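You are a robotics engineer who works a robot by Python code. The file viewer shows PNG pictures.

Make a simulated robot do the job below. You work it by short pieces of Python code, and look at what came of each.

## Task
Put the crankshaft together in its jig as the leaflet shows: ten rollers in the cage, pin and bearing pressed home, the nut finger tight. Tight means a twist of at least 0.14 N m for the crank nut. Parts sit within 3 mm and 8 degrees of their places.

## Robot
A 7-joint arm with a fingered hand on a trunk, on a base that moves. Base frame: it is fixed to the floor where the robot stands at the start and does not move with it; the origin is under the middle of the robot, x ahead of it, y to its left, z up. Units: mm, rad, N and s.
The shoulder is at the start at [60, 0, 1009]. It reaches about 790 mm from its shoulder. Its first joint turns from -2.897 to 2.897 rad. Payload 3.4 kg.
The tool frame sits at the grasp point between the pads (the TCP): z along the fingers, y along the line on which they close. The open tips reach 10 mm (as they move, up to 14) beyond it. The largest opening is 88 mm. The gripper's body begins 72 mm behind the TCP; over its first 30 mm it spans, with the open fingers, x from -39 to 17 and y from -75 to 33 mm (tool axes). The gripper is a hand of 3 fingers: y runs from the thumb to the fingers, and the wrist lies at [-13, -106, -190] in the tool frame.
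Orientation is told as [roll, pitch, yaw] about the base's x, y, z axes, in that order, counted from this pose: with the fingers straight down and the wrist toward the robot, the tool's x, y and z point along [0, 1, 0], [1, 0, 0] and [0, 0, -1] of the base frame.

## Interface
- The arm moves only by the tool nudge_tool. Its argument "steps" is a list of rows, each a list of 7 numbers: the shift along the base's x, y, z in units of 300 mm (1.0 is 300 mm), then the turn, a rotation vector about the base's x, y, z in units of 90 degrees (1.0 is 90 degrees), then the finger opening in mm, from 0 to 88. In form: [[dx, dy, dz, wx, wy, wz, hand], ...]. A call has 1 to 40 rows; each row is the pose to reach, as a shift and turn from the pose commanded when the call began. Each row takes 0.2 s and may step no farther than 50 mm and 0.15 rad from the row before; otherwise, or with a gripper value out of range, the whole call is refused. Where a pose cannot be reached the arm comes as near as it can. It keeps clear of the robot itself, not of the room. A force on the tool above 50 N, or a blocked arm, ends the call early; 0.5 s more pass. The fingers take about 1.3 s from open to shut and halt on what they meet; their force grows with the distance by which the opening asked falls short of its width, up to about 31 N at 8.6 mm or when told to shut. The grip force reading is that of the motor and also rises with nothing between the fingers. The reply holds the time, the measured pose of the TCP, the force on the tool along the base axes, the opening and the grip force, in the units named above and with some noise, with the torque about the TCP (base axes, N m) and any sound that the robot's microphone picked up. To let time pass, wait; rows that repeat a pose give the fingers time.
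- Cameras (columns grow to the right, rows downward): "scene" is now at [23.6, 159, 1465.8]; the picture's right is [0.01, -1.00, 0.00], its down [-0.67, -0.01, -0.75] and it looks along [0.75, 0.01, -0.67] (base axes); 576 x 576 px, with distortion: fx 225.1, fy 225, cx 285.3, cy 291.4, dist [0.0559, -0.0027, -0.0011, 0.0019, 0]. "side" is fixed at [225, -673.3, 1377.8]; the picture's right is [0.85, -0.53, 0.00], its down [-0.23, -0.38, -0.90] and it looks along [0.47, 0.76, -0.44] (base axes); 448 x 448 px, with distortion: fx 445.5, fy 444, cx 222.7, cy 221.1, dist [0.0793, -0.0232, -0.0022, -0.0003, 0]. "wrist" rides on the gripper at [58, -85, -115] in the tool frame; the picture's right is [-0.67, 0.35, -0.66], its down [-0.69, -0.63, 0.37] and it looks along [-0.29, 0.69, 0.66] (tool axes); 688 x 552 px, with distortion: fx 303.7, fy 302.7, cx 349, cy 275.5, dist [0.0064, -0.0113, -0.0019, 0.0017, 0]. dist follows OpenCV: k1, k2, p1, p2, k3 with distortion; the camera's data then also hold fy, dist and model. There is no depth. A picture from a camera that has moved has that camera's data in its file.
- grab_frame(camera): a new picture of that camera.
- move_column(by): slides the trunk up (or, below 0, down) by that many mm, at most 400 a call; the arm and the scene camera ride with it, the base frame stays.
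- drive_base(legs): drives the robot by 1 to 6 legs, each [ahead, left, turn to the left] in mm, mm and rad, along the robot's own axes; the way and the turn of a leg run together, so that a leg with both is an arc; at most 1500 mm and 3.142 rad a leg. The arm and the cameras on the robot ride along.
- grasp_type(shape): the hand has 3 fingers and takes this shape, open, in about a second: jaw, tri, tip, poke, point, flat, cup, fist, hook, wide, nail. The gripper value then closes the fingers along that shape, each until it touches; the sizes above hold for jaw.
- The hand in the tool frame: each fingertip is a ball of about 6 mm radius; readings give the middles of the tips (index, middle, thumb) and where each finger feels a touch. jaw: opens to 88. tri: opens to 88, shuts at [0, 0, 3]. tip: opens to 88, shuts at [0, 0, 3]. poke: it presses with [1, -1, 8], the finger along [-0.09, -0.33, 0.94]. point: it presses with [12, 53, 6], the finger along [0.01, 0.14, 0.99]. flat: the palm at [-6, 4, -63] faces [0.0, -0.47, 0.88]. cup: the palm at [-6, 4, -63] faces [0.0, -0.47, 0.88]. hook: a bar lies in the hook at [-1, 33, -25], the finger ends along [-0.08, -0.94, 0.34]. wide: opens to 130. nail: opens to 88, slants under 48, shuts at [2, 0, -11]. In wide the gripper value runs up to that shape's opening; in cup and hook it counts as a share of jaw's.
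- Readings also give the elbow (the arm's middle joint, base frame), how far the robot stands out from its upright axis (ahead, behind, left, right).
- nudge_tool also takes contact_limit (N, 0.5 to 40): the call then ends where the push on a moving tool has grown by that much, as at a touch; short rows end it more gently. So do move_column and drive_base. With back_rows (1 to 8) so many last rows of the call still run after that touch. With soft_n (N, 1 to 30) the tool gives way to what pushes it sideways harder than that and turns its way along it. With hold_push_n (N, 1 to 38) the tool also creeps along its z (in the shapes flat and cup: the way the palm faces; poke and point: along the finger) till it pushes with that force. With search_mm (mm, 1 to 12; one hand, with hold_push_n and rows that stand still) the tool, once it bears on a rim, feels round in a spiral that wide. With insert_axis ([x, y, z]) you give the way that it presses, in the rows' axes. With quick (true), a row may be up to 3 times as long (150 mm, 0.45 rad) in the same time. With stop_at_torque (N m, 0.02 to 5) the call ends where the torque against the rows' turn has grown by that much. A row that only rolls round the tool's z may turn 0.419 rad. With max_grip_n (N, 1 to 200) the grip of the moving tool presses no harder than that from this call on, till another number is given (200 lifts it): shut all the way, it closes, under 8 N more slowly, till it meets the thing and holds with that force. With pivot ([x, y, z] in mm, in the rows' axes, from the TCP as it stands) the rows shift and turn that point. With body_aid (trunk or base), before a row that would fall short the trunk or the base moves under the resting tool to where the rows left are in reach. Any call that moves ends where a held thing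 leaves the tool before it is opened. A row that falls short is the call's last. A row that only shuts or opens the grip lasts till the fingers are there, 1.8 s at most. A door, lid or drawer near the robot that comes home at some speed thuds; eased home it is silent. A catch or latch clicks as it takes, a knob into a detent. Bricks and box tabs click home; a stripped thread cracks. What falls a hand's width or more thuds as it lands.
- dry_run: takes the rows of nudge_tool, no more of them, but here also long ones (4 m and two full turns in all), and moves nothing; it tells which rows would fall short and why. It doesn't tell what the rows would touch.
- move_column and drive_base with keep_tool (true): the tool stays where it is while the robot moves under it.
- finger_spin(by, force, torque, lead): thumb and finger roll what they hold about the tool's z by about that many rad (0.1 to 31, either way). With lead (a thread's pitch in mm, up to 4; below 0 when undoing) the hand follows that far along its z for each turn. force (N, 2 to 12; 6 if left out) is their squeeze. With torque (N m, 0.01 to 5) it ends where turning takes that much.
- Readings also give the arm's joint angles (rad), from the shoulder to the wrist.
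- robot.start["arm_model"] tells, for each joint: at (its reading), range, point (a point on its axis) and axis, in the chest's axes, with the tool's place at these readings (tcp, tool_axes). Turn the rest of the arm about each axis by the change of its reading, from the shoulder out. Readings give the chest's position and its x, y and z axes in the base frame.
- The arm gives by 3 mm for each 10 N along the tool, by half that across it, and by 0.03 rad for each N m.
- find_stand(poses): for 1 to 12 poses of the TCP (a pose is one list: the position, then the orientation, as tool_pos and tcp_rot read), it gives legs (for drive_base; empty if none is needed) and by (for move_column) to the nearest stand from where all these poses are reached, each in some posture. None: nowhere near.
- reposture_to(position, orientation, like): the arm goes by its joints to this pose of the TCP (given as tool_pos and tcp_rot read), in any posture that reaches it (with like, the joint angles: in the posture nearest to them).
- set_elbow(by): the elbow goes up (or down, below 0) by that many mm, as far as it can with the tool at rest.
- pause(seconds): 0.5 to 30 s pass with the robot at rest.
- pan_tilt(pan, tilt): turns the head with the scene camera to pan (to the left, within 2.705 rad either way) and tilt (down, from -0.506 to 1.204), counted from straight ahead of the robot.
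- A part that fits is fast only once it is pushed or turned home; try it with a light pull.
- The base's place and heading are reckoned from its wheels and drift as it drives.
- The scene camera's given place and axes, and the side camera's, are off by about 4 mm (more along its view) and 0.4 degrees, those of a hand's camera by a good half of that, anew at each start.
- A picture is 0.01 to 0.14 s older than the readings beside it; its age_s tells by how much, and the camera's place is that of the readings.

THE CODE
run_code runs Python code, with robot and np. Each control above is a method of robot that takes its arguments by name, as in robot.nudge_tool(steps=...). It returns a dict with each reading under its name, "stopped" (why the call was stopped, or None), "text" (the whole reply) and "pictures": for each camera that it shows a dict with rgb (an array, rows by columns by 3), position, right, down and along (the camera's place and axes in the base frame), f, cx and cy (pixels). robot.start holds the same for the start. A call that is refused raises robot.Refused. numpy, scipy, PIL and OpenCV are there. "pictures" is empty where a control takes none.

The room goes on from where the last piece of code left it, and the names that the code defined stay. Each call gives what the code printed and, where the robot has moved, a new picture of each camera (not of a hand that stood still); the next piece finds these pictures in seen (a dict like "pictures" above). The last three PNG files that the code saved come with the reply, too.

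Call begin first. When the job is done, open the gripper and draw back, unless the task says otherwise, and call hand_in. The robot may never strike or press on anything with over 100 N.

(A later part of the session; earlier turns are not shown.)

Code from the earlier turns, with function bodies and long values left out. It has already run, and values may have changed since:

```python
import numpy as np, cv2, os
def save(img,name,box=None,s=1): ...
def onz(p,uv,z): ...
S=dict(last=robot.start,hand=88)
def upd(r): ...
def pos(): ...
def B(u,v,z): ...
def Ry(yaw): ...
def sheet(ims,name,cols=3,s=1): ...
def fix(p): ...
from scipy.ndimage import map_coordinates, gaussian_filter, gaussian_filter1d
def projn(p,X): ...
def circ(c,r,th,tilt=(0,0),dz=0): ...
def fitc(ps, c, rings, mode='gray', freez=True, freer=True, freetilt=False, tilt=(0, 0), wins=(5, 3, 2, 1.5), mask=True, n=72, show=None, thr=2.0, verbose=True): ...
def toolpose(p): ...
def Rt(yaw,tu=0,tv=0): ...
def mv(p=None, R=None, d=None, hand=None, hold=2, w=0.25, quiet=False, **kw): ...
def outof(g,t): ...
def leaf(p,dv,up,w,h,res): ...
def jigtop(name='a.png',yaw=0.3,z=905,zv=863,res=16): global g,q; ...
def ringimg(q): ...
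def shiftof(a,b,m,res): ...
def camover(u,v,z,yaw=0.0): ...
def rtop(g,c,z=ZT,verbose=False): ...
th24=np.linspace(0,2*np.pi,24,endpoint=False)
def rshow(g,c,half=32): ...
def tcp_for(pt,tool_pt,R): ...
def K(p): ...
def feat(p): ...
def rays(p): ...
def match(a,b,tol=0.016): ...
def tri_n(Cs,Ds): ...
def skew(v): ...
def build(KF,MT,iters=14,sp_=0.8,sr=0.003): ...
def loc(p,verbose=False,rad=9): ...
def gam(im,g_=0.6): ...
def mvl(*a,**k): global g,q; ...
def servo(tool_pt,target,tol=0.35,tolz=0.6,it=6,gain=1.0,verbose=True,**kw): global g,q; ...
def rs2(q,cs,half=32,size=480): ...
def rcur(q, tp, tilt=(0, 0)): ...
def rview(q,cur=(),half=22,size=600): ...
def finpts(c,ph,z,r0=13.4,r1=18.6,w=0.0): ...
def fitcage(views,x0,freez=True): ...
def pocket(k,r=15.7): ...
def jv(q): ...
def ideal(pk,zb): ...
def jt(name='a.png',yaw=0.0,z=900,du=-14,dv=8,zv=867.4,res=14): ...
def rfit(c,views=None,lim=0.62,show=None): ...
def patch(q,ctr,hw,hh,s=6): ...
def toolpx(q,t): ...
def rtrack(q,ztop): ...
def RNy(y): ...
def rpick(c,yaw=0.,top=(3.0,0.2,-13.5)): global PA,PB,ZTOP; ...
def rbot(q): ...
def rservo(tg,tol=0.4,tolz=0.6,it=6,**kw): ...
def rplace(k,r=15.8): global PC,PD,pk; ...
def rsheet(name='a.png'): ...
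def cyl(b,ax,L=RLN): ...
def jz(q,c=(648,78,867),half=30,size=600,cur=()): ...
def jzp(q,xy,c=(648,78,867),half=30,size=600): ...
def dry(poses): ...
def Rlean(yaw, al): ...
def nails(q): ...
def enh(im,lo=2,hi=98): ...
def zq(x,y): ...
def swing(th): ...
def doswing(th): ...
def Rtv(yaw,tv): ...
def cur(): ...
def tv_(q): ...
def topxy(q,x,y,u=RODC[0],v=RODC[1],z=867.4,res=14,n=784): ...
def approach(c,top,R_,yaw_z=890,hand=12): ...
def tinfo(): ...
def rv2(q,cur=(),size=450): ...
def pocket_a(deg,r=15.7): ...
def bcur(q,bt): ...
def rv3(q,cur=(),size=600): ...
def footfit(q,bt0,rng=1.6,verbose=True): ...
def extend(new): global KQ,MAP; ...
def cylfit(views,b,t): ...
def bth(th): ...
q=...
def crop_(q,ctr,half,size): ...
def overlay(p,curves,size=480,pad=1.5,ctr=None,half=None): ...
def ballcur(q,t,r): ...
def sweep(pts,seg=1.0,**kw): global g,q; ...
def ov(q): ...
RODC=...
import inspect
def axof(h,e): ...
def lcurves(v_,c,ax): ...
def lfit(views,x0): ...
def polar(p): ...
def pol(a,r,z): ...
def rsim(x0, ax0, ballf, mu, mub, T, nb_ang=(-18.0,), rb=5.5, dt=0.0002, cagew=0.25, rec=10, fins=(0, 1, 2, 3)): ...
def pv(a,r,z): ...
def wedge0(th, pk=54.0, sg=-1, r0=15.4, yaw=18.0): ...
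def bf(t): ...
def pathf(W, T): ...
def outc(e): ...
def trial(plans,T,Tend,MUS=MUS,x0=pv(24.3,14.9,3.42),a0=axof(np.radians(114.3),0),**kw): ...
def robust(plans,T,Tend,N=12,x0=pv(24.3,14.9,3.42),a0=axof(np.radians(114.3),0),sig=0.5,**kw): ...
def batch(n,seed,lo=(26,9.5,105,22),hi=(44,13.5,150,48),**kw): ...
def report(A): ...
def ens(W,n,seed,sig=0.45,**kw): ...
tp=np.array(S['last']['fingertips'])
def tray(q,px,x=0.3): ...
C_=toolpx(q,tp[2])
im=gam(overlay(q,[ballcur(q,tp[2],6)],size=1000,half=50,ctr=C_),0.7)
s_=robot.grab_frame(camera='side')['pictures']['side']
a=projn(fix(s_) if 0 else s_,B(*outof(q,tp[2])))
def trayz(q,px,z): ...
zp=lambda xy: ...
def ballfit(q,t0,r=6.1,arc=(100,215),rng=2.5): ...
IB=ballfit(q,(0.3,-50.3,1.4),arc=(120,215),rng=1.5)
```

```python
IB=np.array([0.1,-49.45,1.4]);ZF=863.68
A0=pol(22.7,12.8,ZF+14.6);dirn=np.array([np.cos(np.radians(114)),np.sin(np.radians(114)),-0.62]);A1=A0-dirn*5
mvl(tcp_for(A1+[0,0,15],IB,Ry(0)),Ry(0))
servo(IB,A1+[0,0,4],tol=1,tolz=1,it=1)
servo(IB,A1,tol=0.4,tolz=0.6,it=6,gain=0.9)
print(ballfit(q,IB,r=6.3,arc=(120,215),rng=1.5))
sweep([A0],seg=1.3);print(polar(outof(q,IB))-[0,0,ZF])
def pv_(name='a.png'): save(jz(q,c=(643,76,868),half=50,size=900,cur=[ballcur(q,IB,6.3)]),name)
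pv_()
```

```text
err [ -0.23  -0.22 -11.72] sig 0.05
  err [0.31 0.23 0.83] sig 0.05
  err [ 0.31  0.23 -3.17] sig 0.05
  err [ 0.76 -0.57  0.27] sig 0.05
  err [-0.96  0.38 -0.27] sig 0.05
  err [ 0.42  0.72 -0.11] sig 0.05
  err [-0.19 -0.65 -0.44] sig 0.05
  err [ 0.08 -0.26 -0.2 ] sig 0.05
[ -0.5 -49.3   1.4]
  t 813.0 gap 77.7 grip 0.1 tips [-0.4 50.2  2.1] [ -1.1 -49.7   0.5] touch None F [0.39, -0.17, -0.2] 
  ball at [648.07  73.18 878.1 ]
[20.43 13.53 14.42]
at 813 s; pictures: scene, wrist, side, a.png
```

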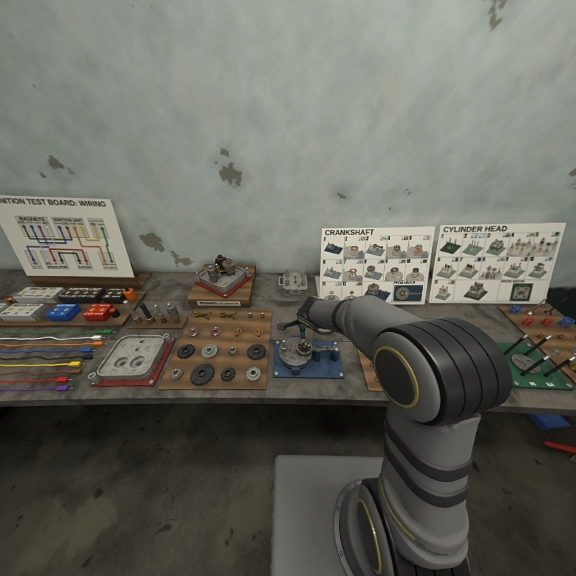

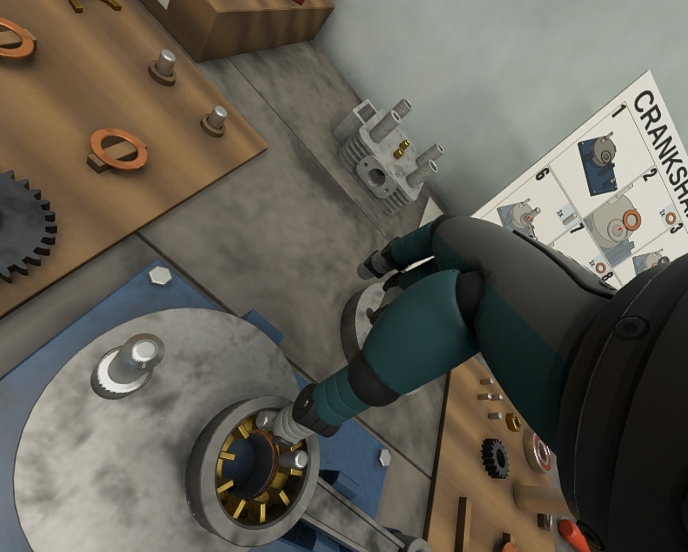

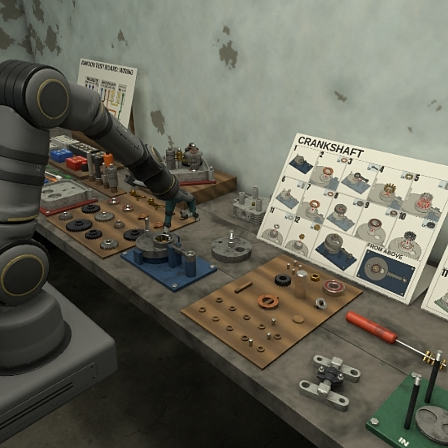

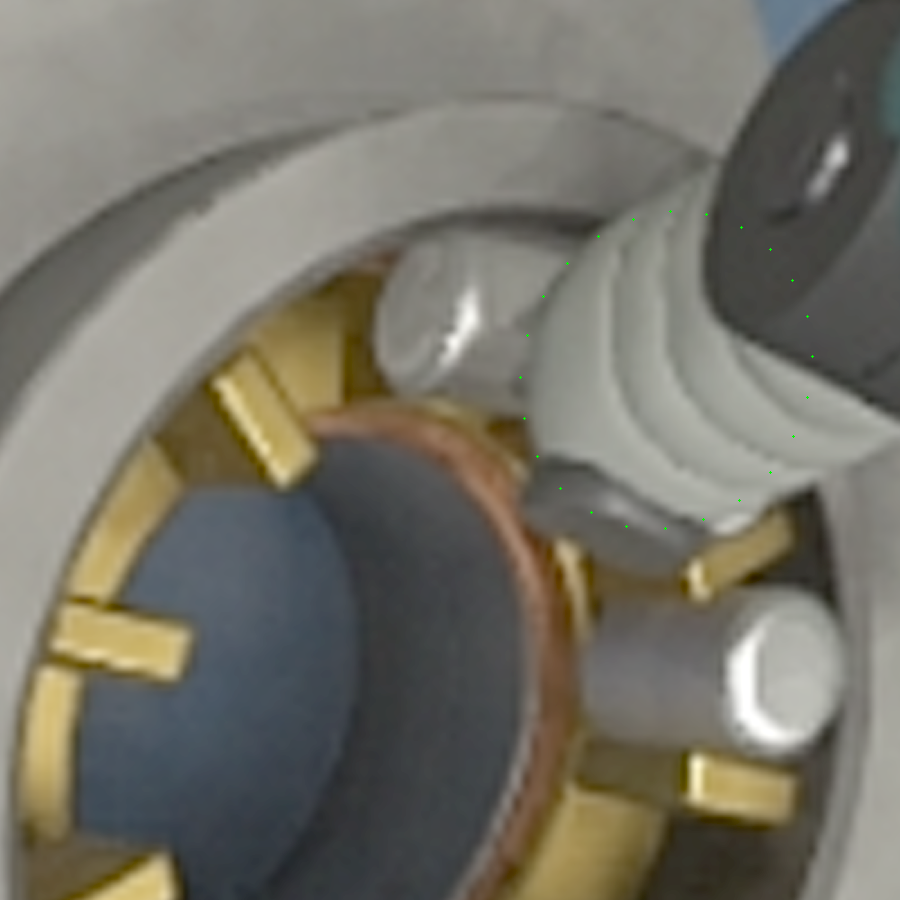

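```python
IB=np.array([-0.2,-49.4,1.4])
def pz(a,r,z): return pol(a,r,ZF+z)
def bpos(): return polar(outof(q,IB))-[0,0,ZF]
sweep([pz(30,12.7,12.9)],seg=1.0);print(bpos());I1=jz(q,c=(643,76,868),half=45,size=700,cur=[ballcur(q,IB,6.3)])
save(I1,'a.png')
```

```text
t 816.4 gap 77.7 grip 0.0 tips [-0.4 50.2  2.1] [ -1.1 -49.7   0.5] touch None F [-0.22, -0.33, 0.29] 
  ball at [646.41  74.39 876.43]
[28.35 12.51 12.75]
at 817 s; pictures: scene, wrist, side, a.png
```

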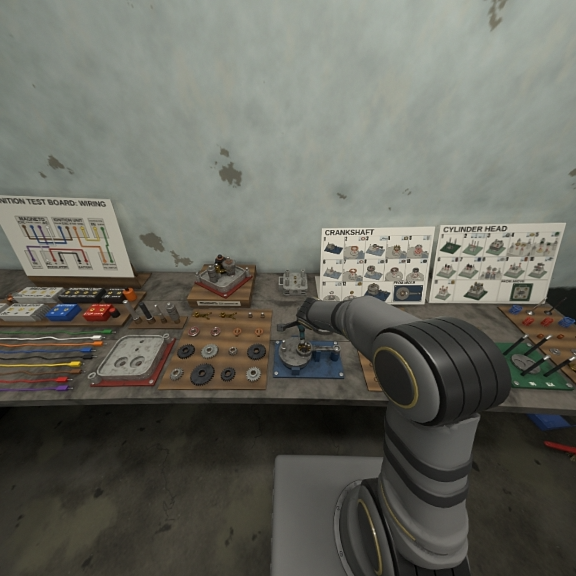

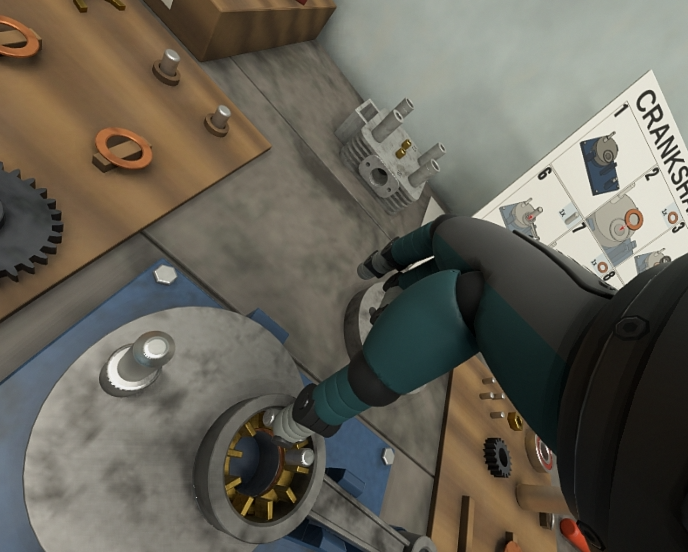

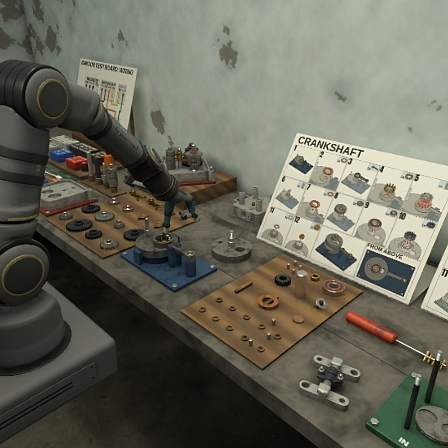

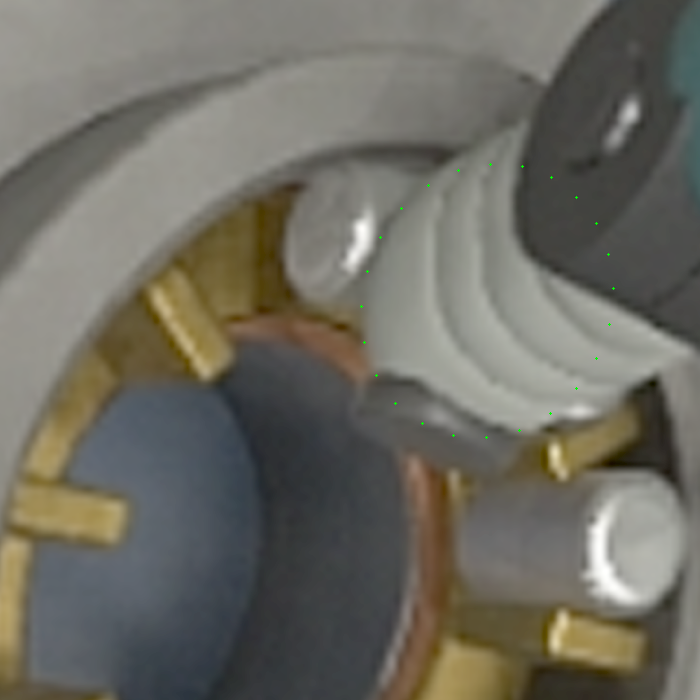

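```python
def step_(*W,**kw):
    sweep([pz(*w_) for w_ in W],seg=0.8,**kw);print(bpos(),'T',S['last']['ft_torque'],[l for l in S['last']['text'].split('\n') if 'sound' in l.lower() or 'heard' in l.lower()]);return jz(q,c=(643,76,868),half=45,size=700,cur=[ballcur(q,IB,6.3)])
I2=step_((37,13.1,11.5));sheet([I1,I2],'a.png',cols=2)
```

```text
t 819.6 gap 77.7 grip 0.1 tips [-0.4 50.2  2.1] [  0.7 -50.8   1.3] touch None F [0.11, 0.24, -0.01] 
  ball at [645.73  76.71 875.14]
[38.64 13.22 11.46] T [0.01, -0.01, -0.01] []
at 820 s; pictures: scene, wrist, side, a.png
```

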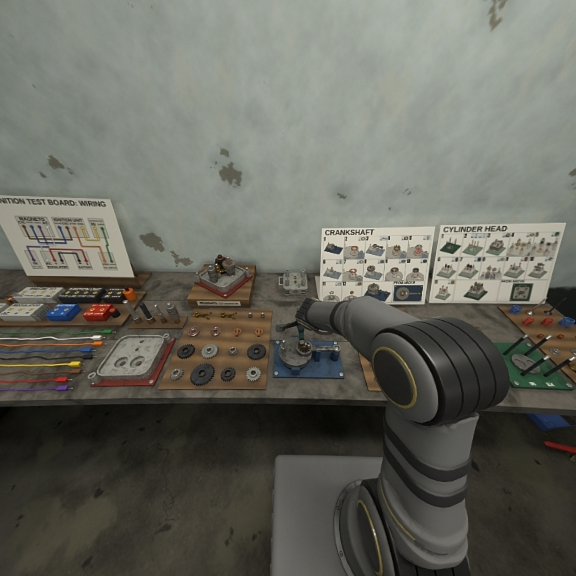

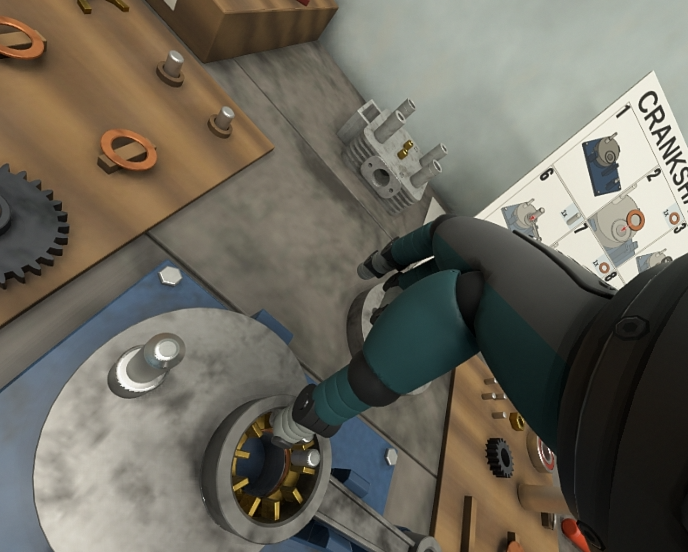

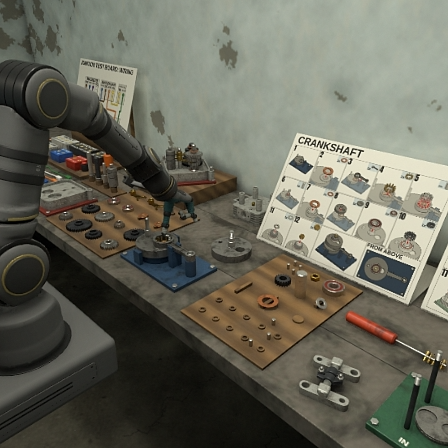

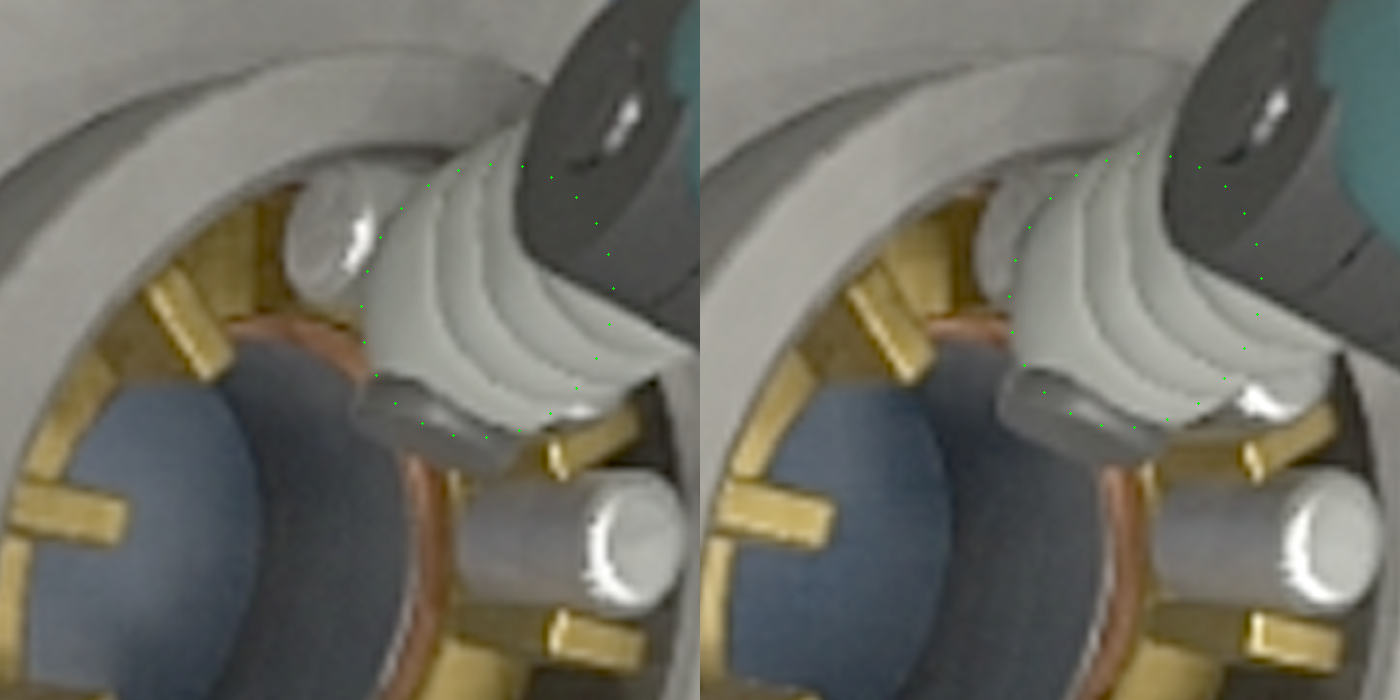

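```python
I3=step_((46,13.5,10.0));sheet([I2,I3],'a.png',cols=2)
s_=robot.grab_frame(camera='scene')['pictures']['scene'];a=projn(s_,B(*RODC));save(s_['rgb'],'b.png',box=(a[0]-20,a[1]-20,a[0]+20,a[1]+20),s=15)
```

```text
t 823.2 gap 77.8 grip 0.0 tips [-0.4 50.2  2.1] [  0.7 -50.8   1.3] touch None F [0.18, -0.14, 0.28] 
  ball at [643.93  78.22 873.75]
[48.83 12.97 10.07] T [0.0, 0.04, -0.03] []
at 825 s; pictures: scene, wrist, side, a.png, b.png
```

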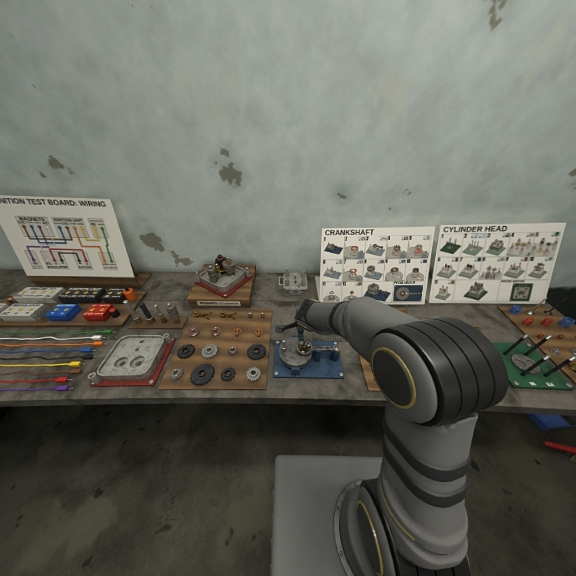

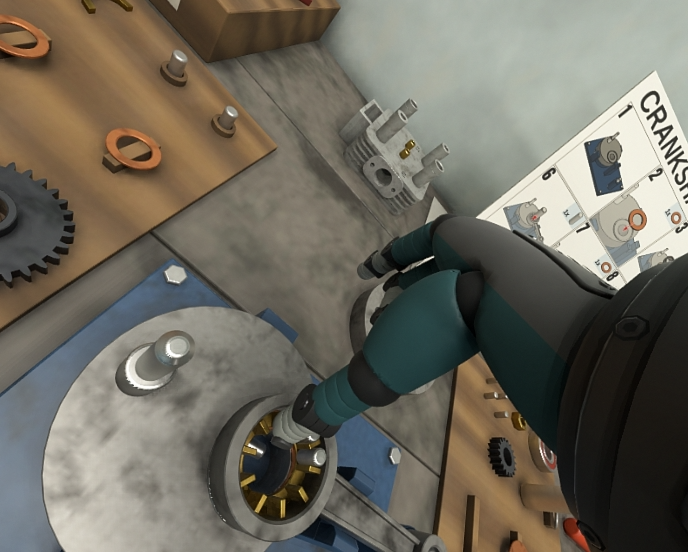

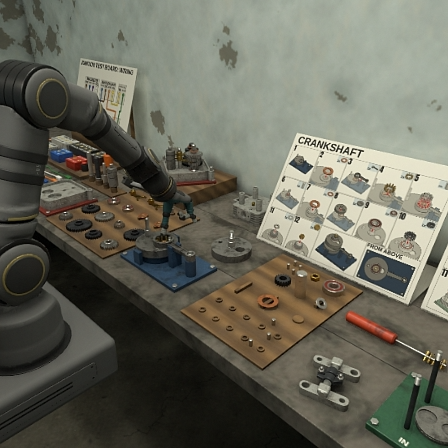

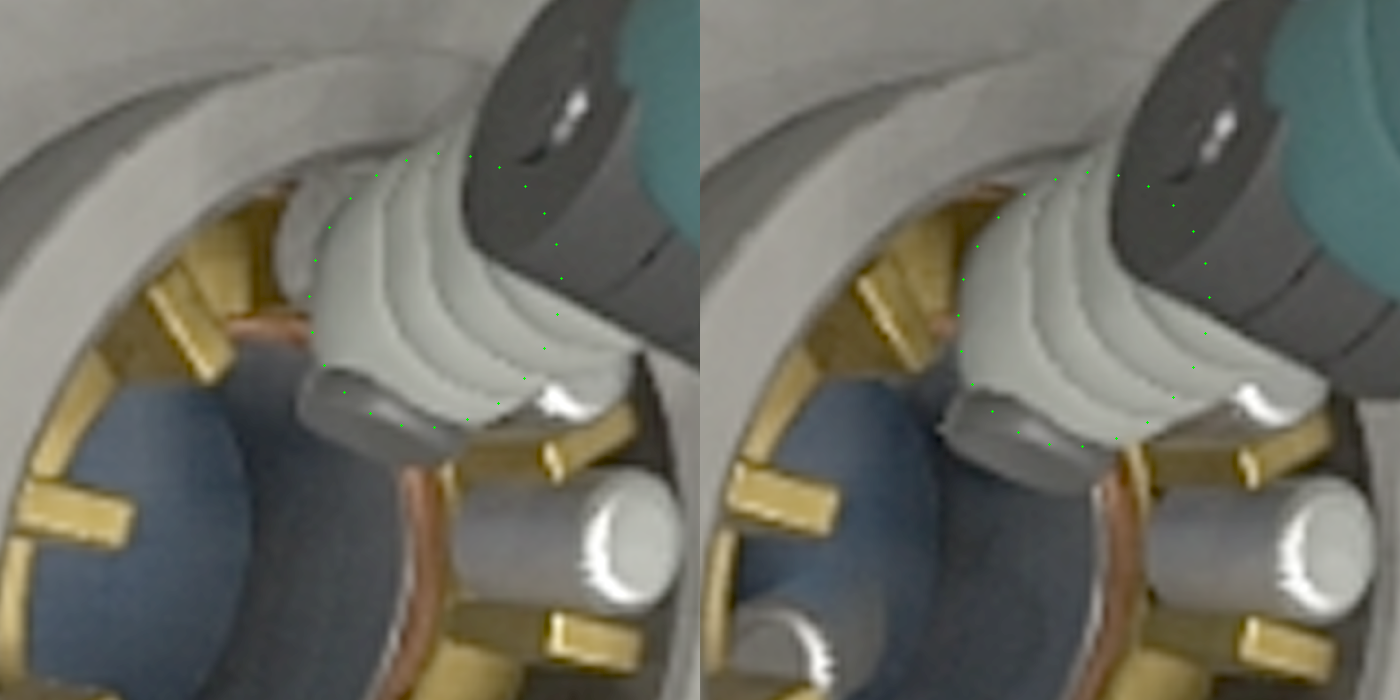

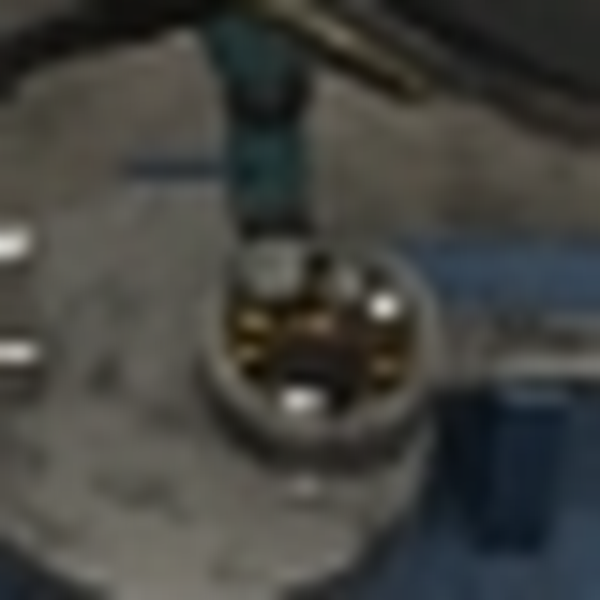

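```python
Q0=q
save(jz(q,c=(635,68,860),half=70,size=900),'b.png')
mvl(d=(0,0,25),step=6)
im=jt('c.png');J1=q
save(jz(q,c=(635,68,855),half=70,size=900),'a.png')
```

```text
at 832 s; pictures: scene, wrist, side, b.png, c.png, a.png
```

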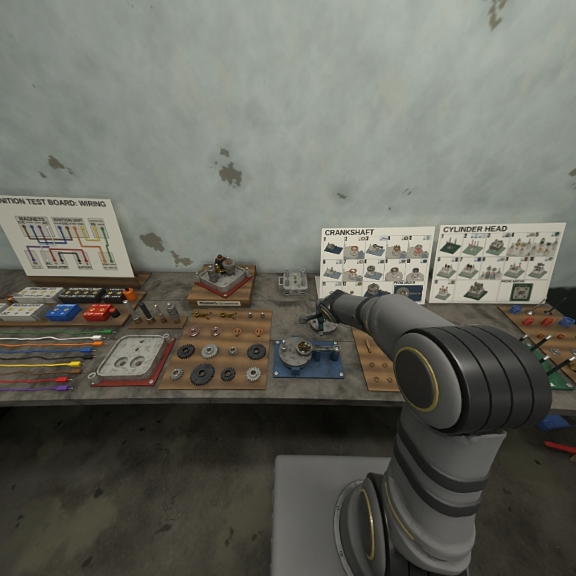

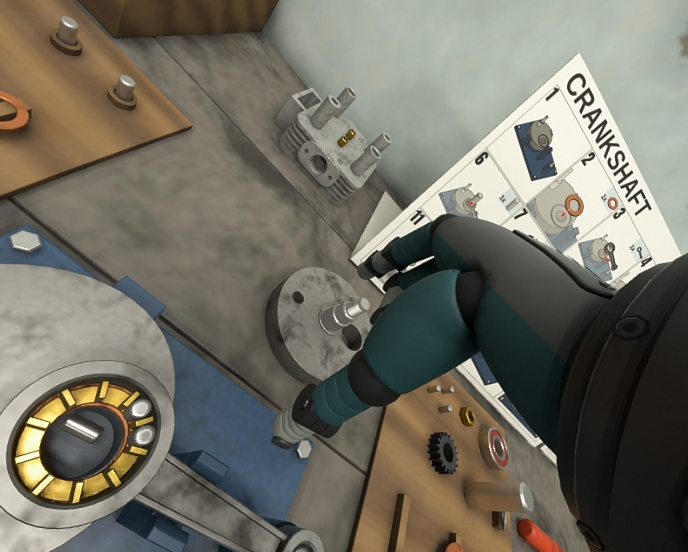

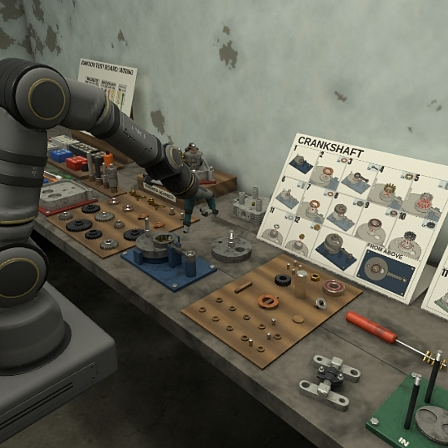

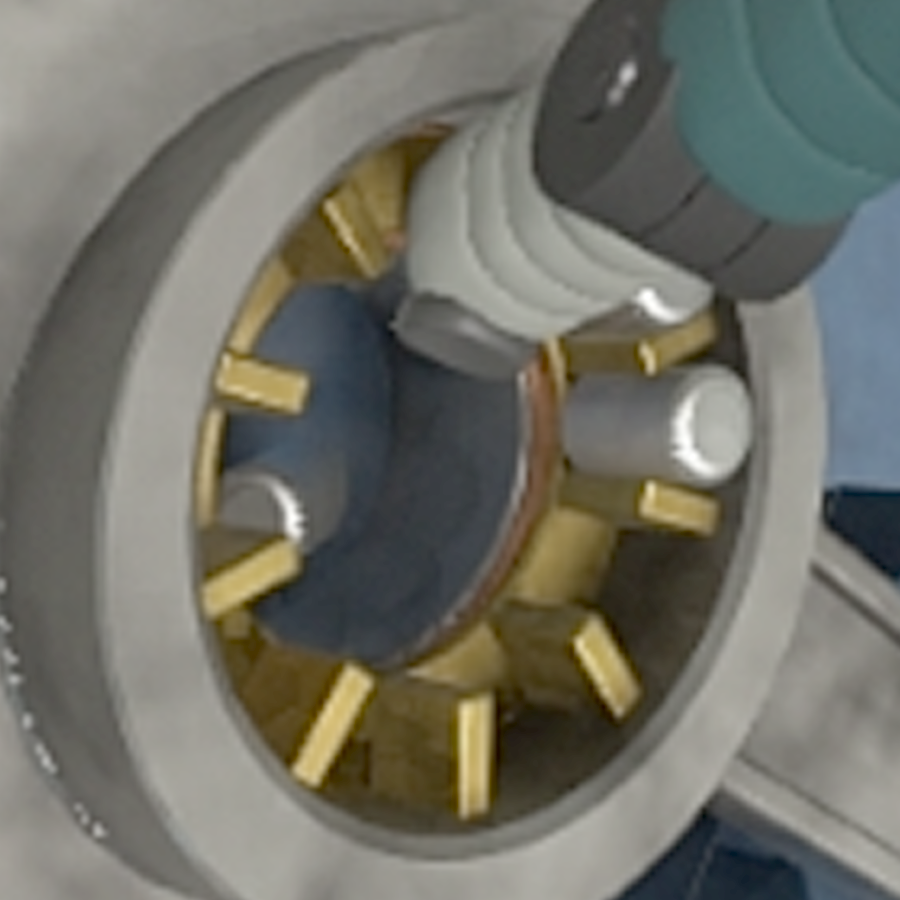

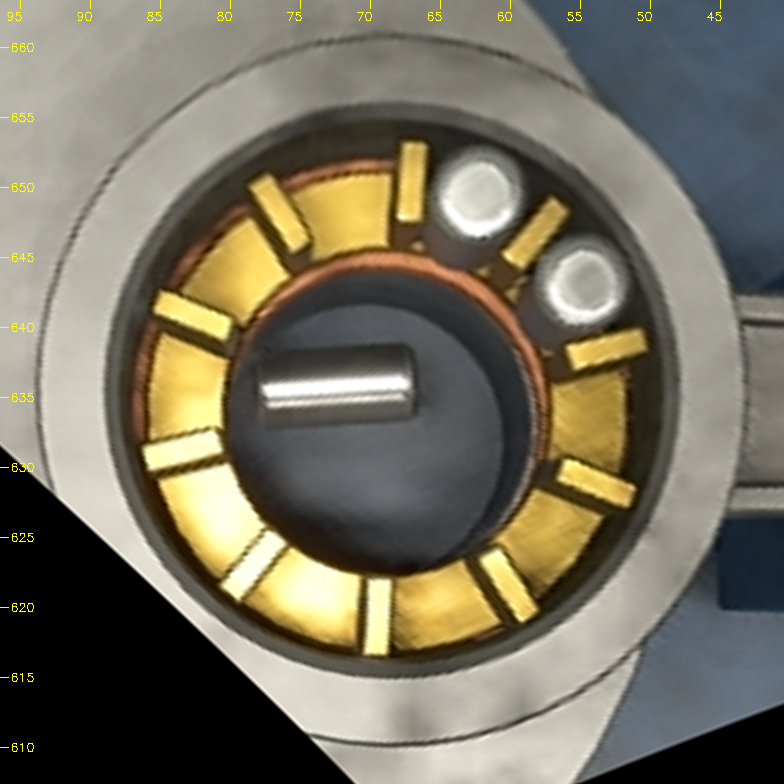

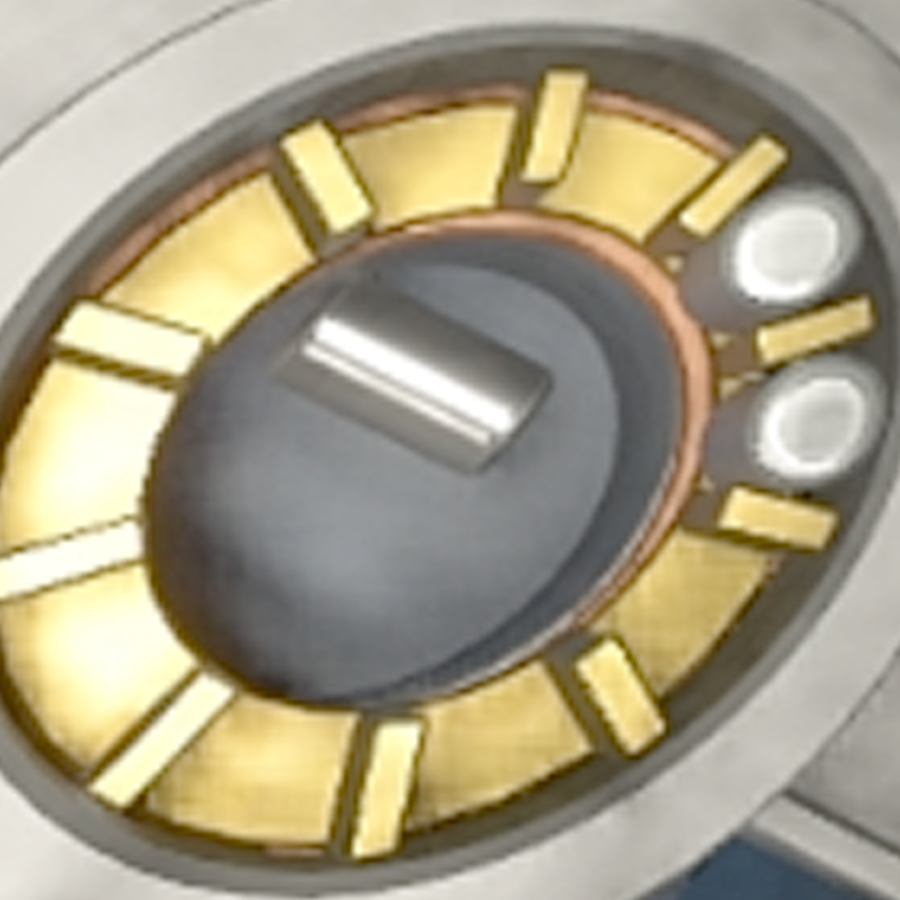

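```python
jt('c.png',du=0,dv=-12);J2=q
jt('c.png',du=-22,dv=-5);J3=q
for z0 in(834,837):
    x=lfit([J1,J2,J3],[639,72,z0,np.radians(93),0]);print(x,np.degrees(x[3:]))
HX=x;ax=axof(*x[3:])
fl=fitc([J1,J2,J3],(634.8,69,833.5),[(12.35,1)],freez=True,freer=False,wins=(3,2,1.5),mask=False)
sheet([jz(v_,c=(635,69,840),half=45,size=600,cur=lcurves(v_,x[:3],ax)+[circ(fl[:3],12.35,th24)]) for v_ in(J1,J2,J3)],'a.png',cols=3)
tp=np.array(S['last']['fingertips']);C_=toolpx(q,tp[0])+[25,-15];print(tp,C_)
save(gam(overlay(q,[ballcur(q,tp[0],5.3)],size=1000,half=50,ctr=C_),0.7),'b.png')
```

```text
[639.08  72.34 834.25   1.62   0.09] [92.93  5.44]
[639.09  72.34 834.16   1.62   0.09] [93.07  5.43]
c [634.41  69.   830.81] tilt [0. 0.] dia [24.7] n 116 med 0.13
[[ -0.4  50.2   2.1]
 [ -8.2  -3.3 -38.8]
 [  0.7 -50.8   1.3]] [390.38 255.67]
at 838 s; pictures: scene, wrist, side, c.png, a.png, b.png
```

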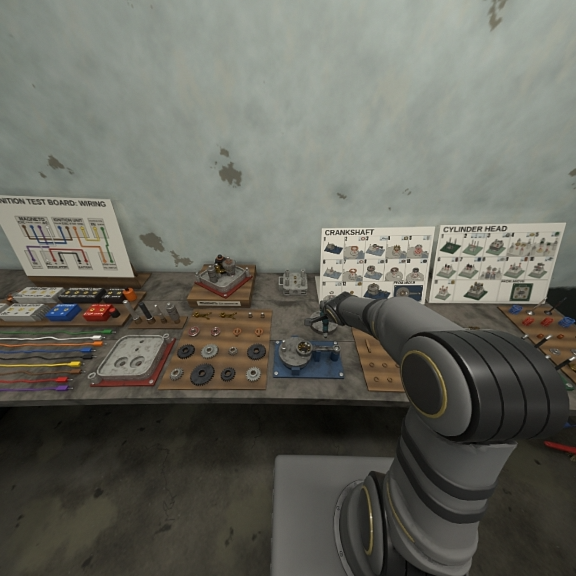

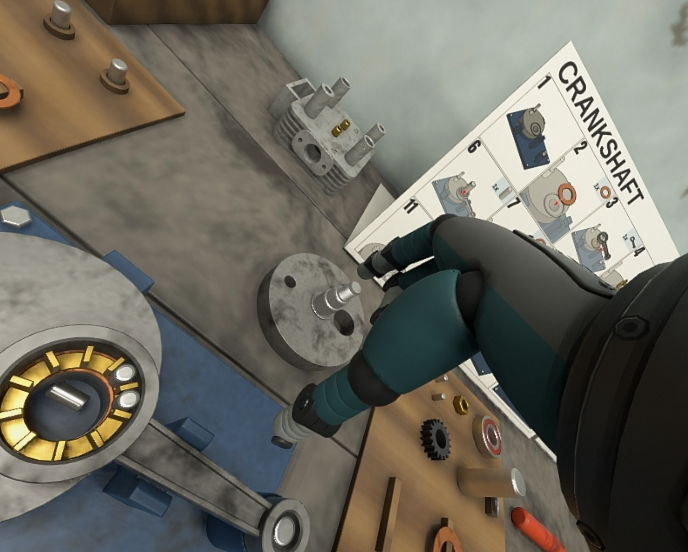

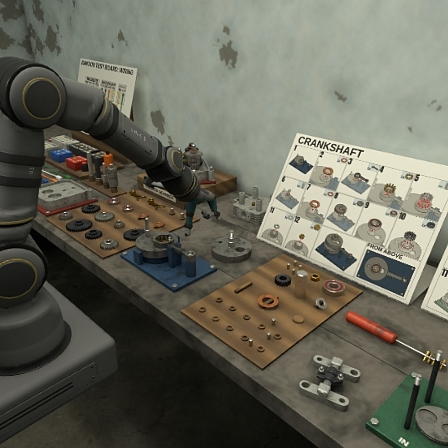

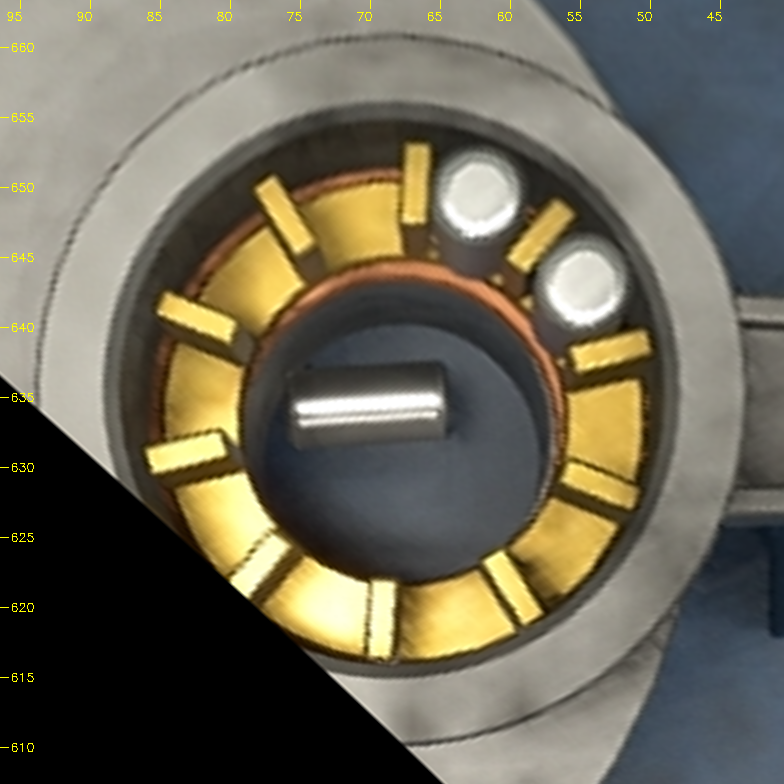

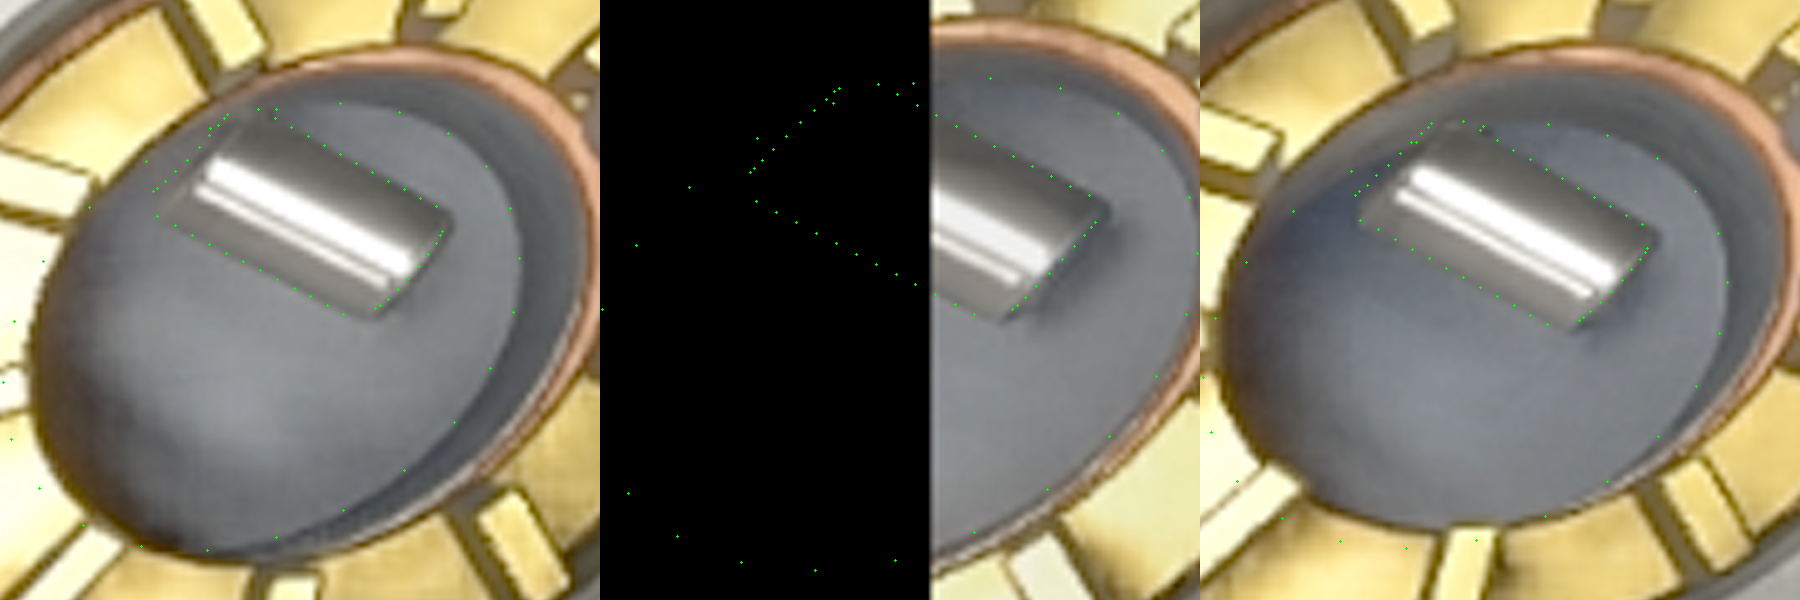

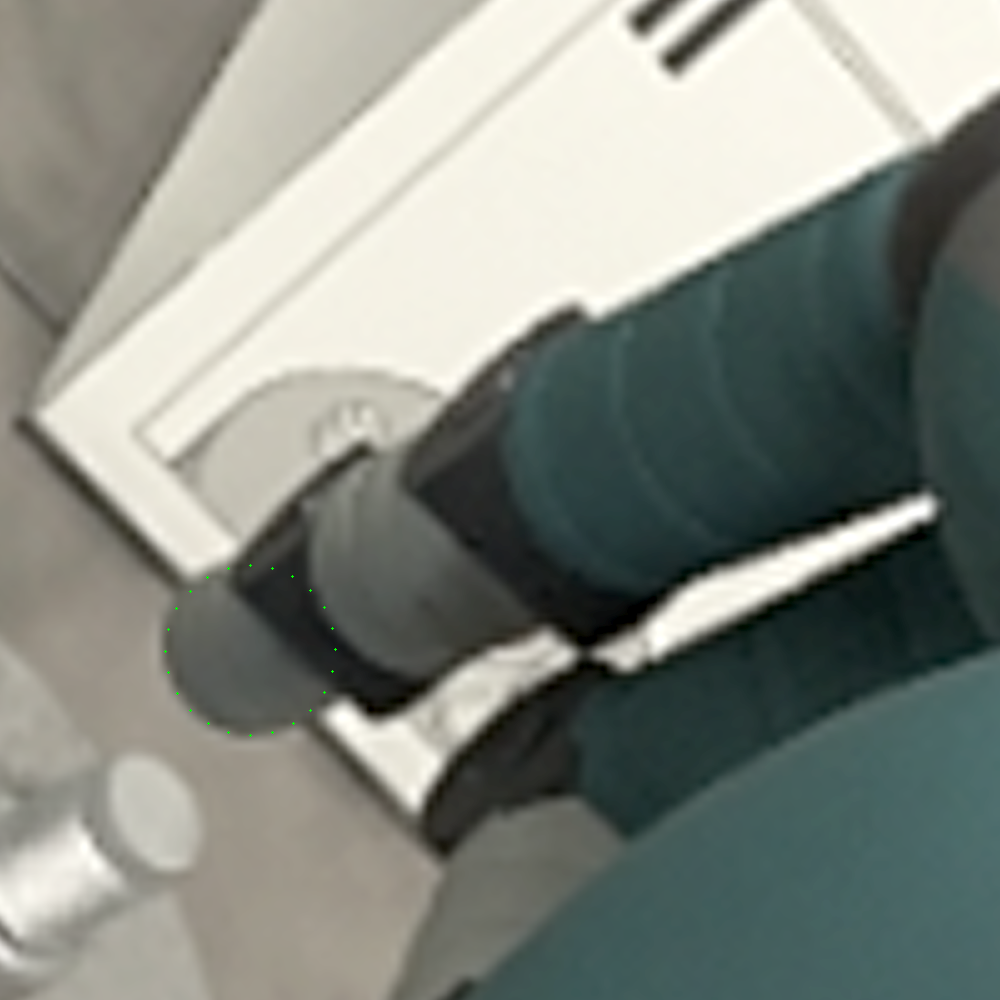

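```python
zp=lambda xy:C_+(np.array(xy)-500)/10
for nm,px,x in(('DIP +x face',(300,505),6.5),('DIP mid',(335,590),1),('PIP +x face',(495,385),9),('PIP mid',(535,490),2.5),('MCP',(960,260),5),('mid PIP +x face',(500,755),-2)):
    print(nm,tray(q,zp(px),x),tray(q,zp(px),x+2))
IX=ballfit(q,(-0.4,50.2,2.1),r=5.4,arc=(130,300),rng=1.5);print(IX)
mv((600,-60,1130),Rt(1.57,0,0),quiet=True)
upd(robot.pan_tilt(pan=-0.15,tilt=0.75))
s_=robot.grab_frame(camera='scene')['pictures']['scene'];a=projn(s_,pos()+[0,0,35]);print(a,S['last']['joint angles'])
save(gam(s_['rgb'],0.7),'a.png',box=(a[0]-50,a[1]-50,a[0]+50,a[1]+50),s=10)
s2=robot.grab_frame(camera='side')['pictures']['side'];a=projn(s2,pos()+[0,0,35]);save(gam(s2['rgb'],0.7),'b.png',box=(a[0]-50,a[1]-50,a[0]+50,a[1]+50),s=10)
```

```text
DIP +x face [ 6.5  49.7  -9.01] [  8.5   44.48 -13.11]
DIP mid [ 1.   48.77 -7.27] [  3.    44.08 -11.04]
PIP +x face [  9.    44.   -28.65] [ 11.    38.75 -32.16]
PIP mid [  2.5   44.04 -26.02] [  4.5   39.39 -29.22]
MCP [  5.    37.97 -56.26] [  7.    33.33 -58.49]
mid PIP +x face [ -2.    26.53 -25.59] [ -0.    22.81 -28.57]
[-0.1 50.2  2.1]
[335.11 265.02] [1.124, 0.222, 0.939, 1.337, 0.469, 1.773, -1.679]
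at 846 s; pictures: scene, wrist, side, a.png, b.png
```

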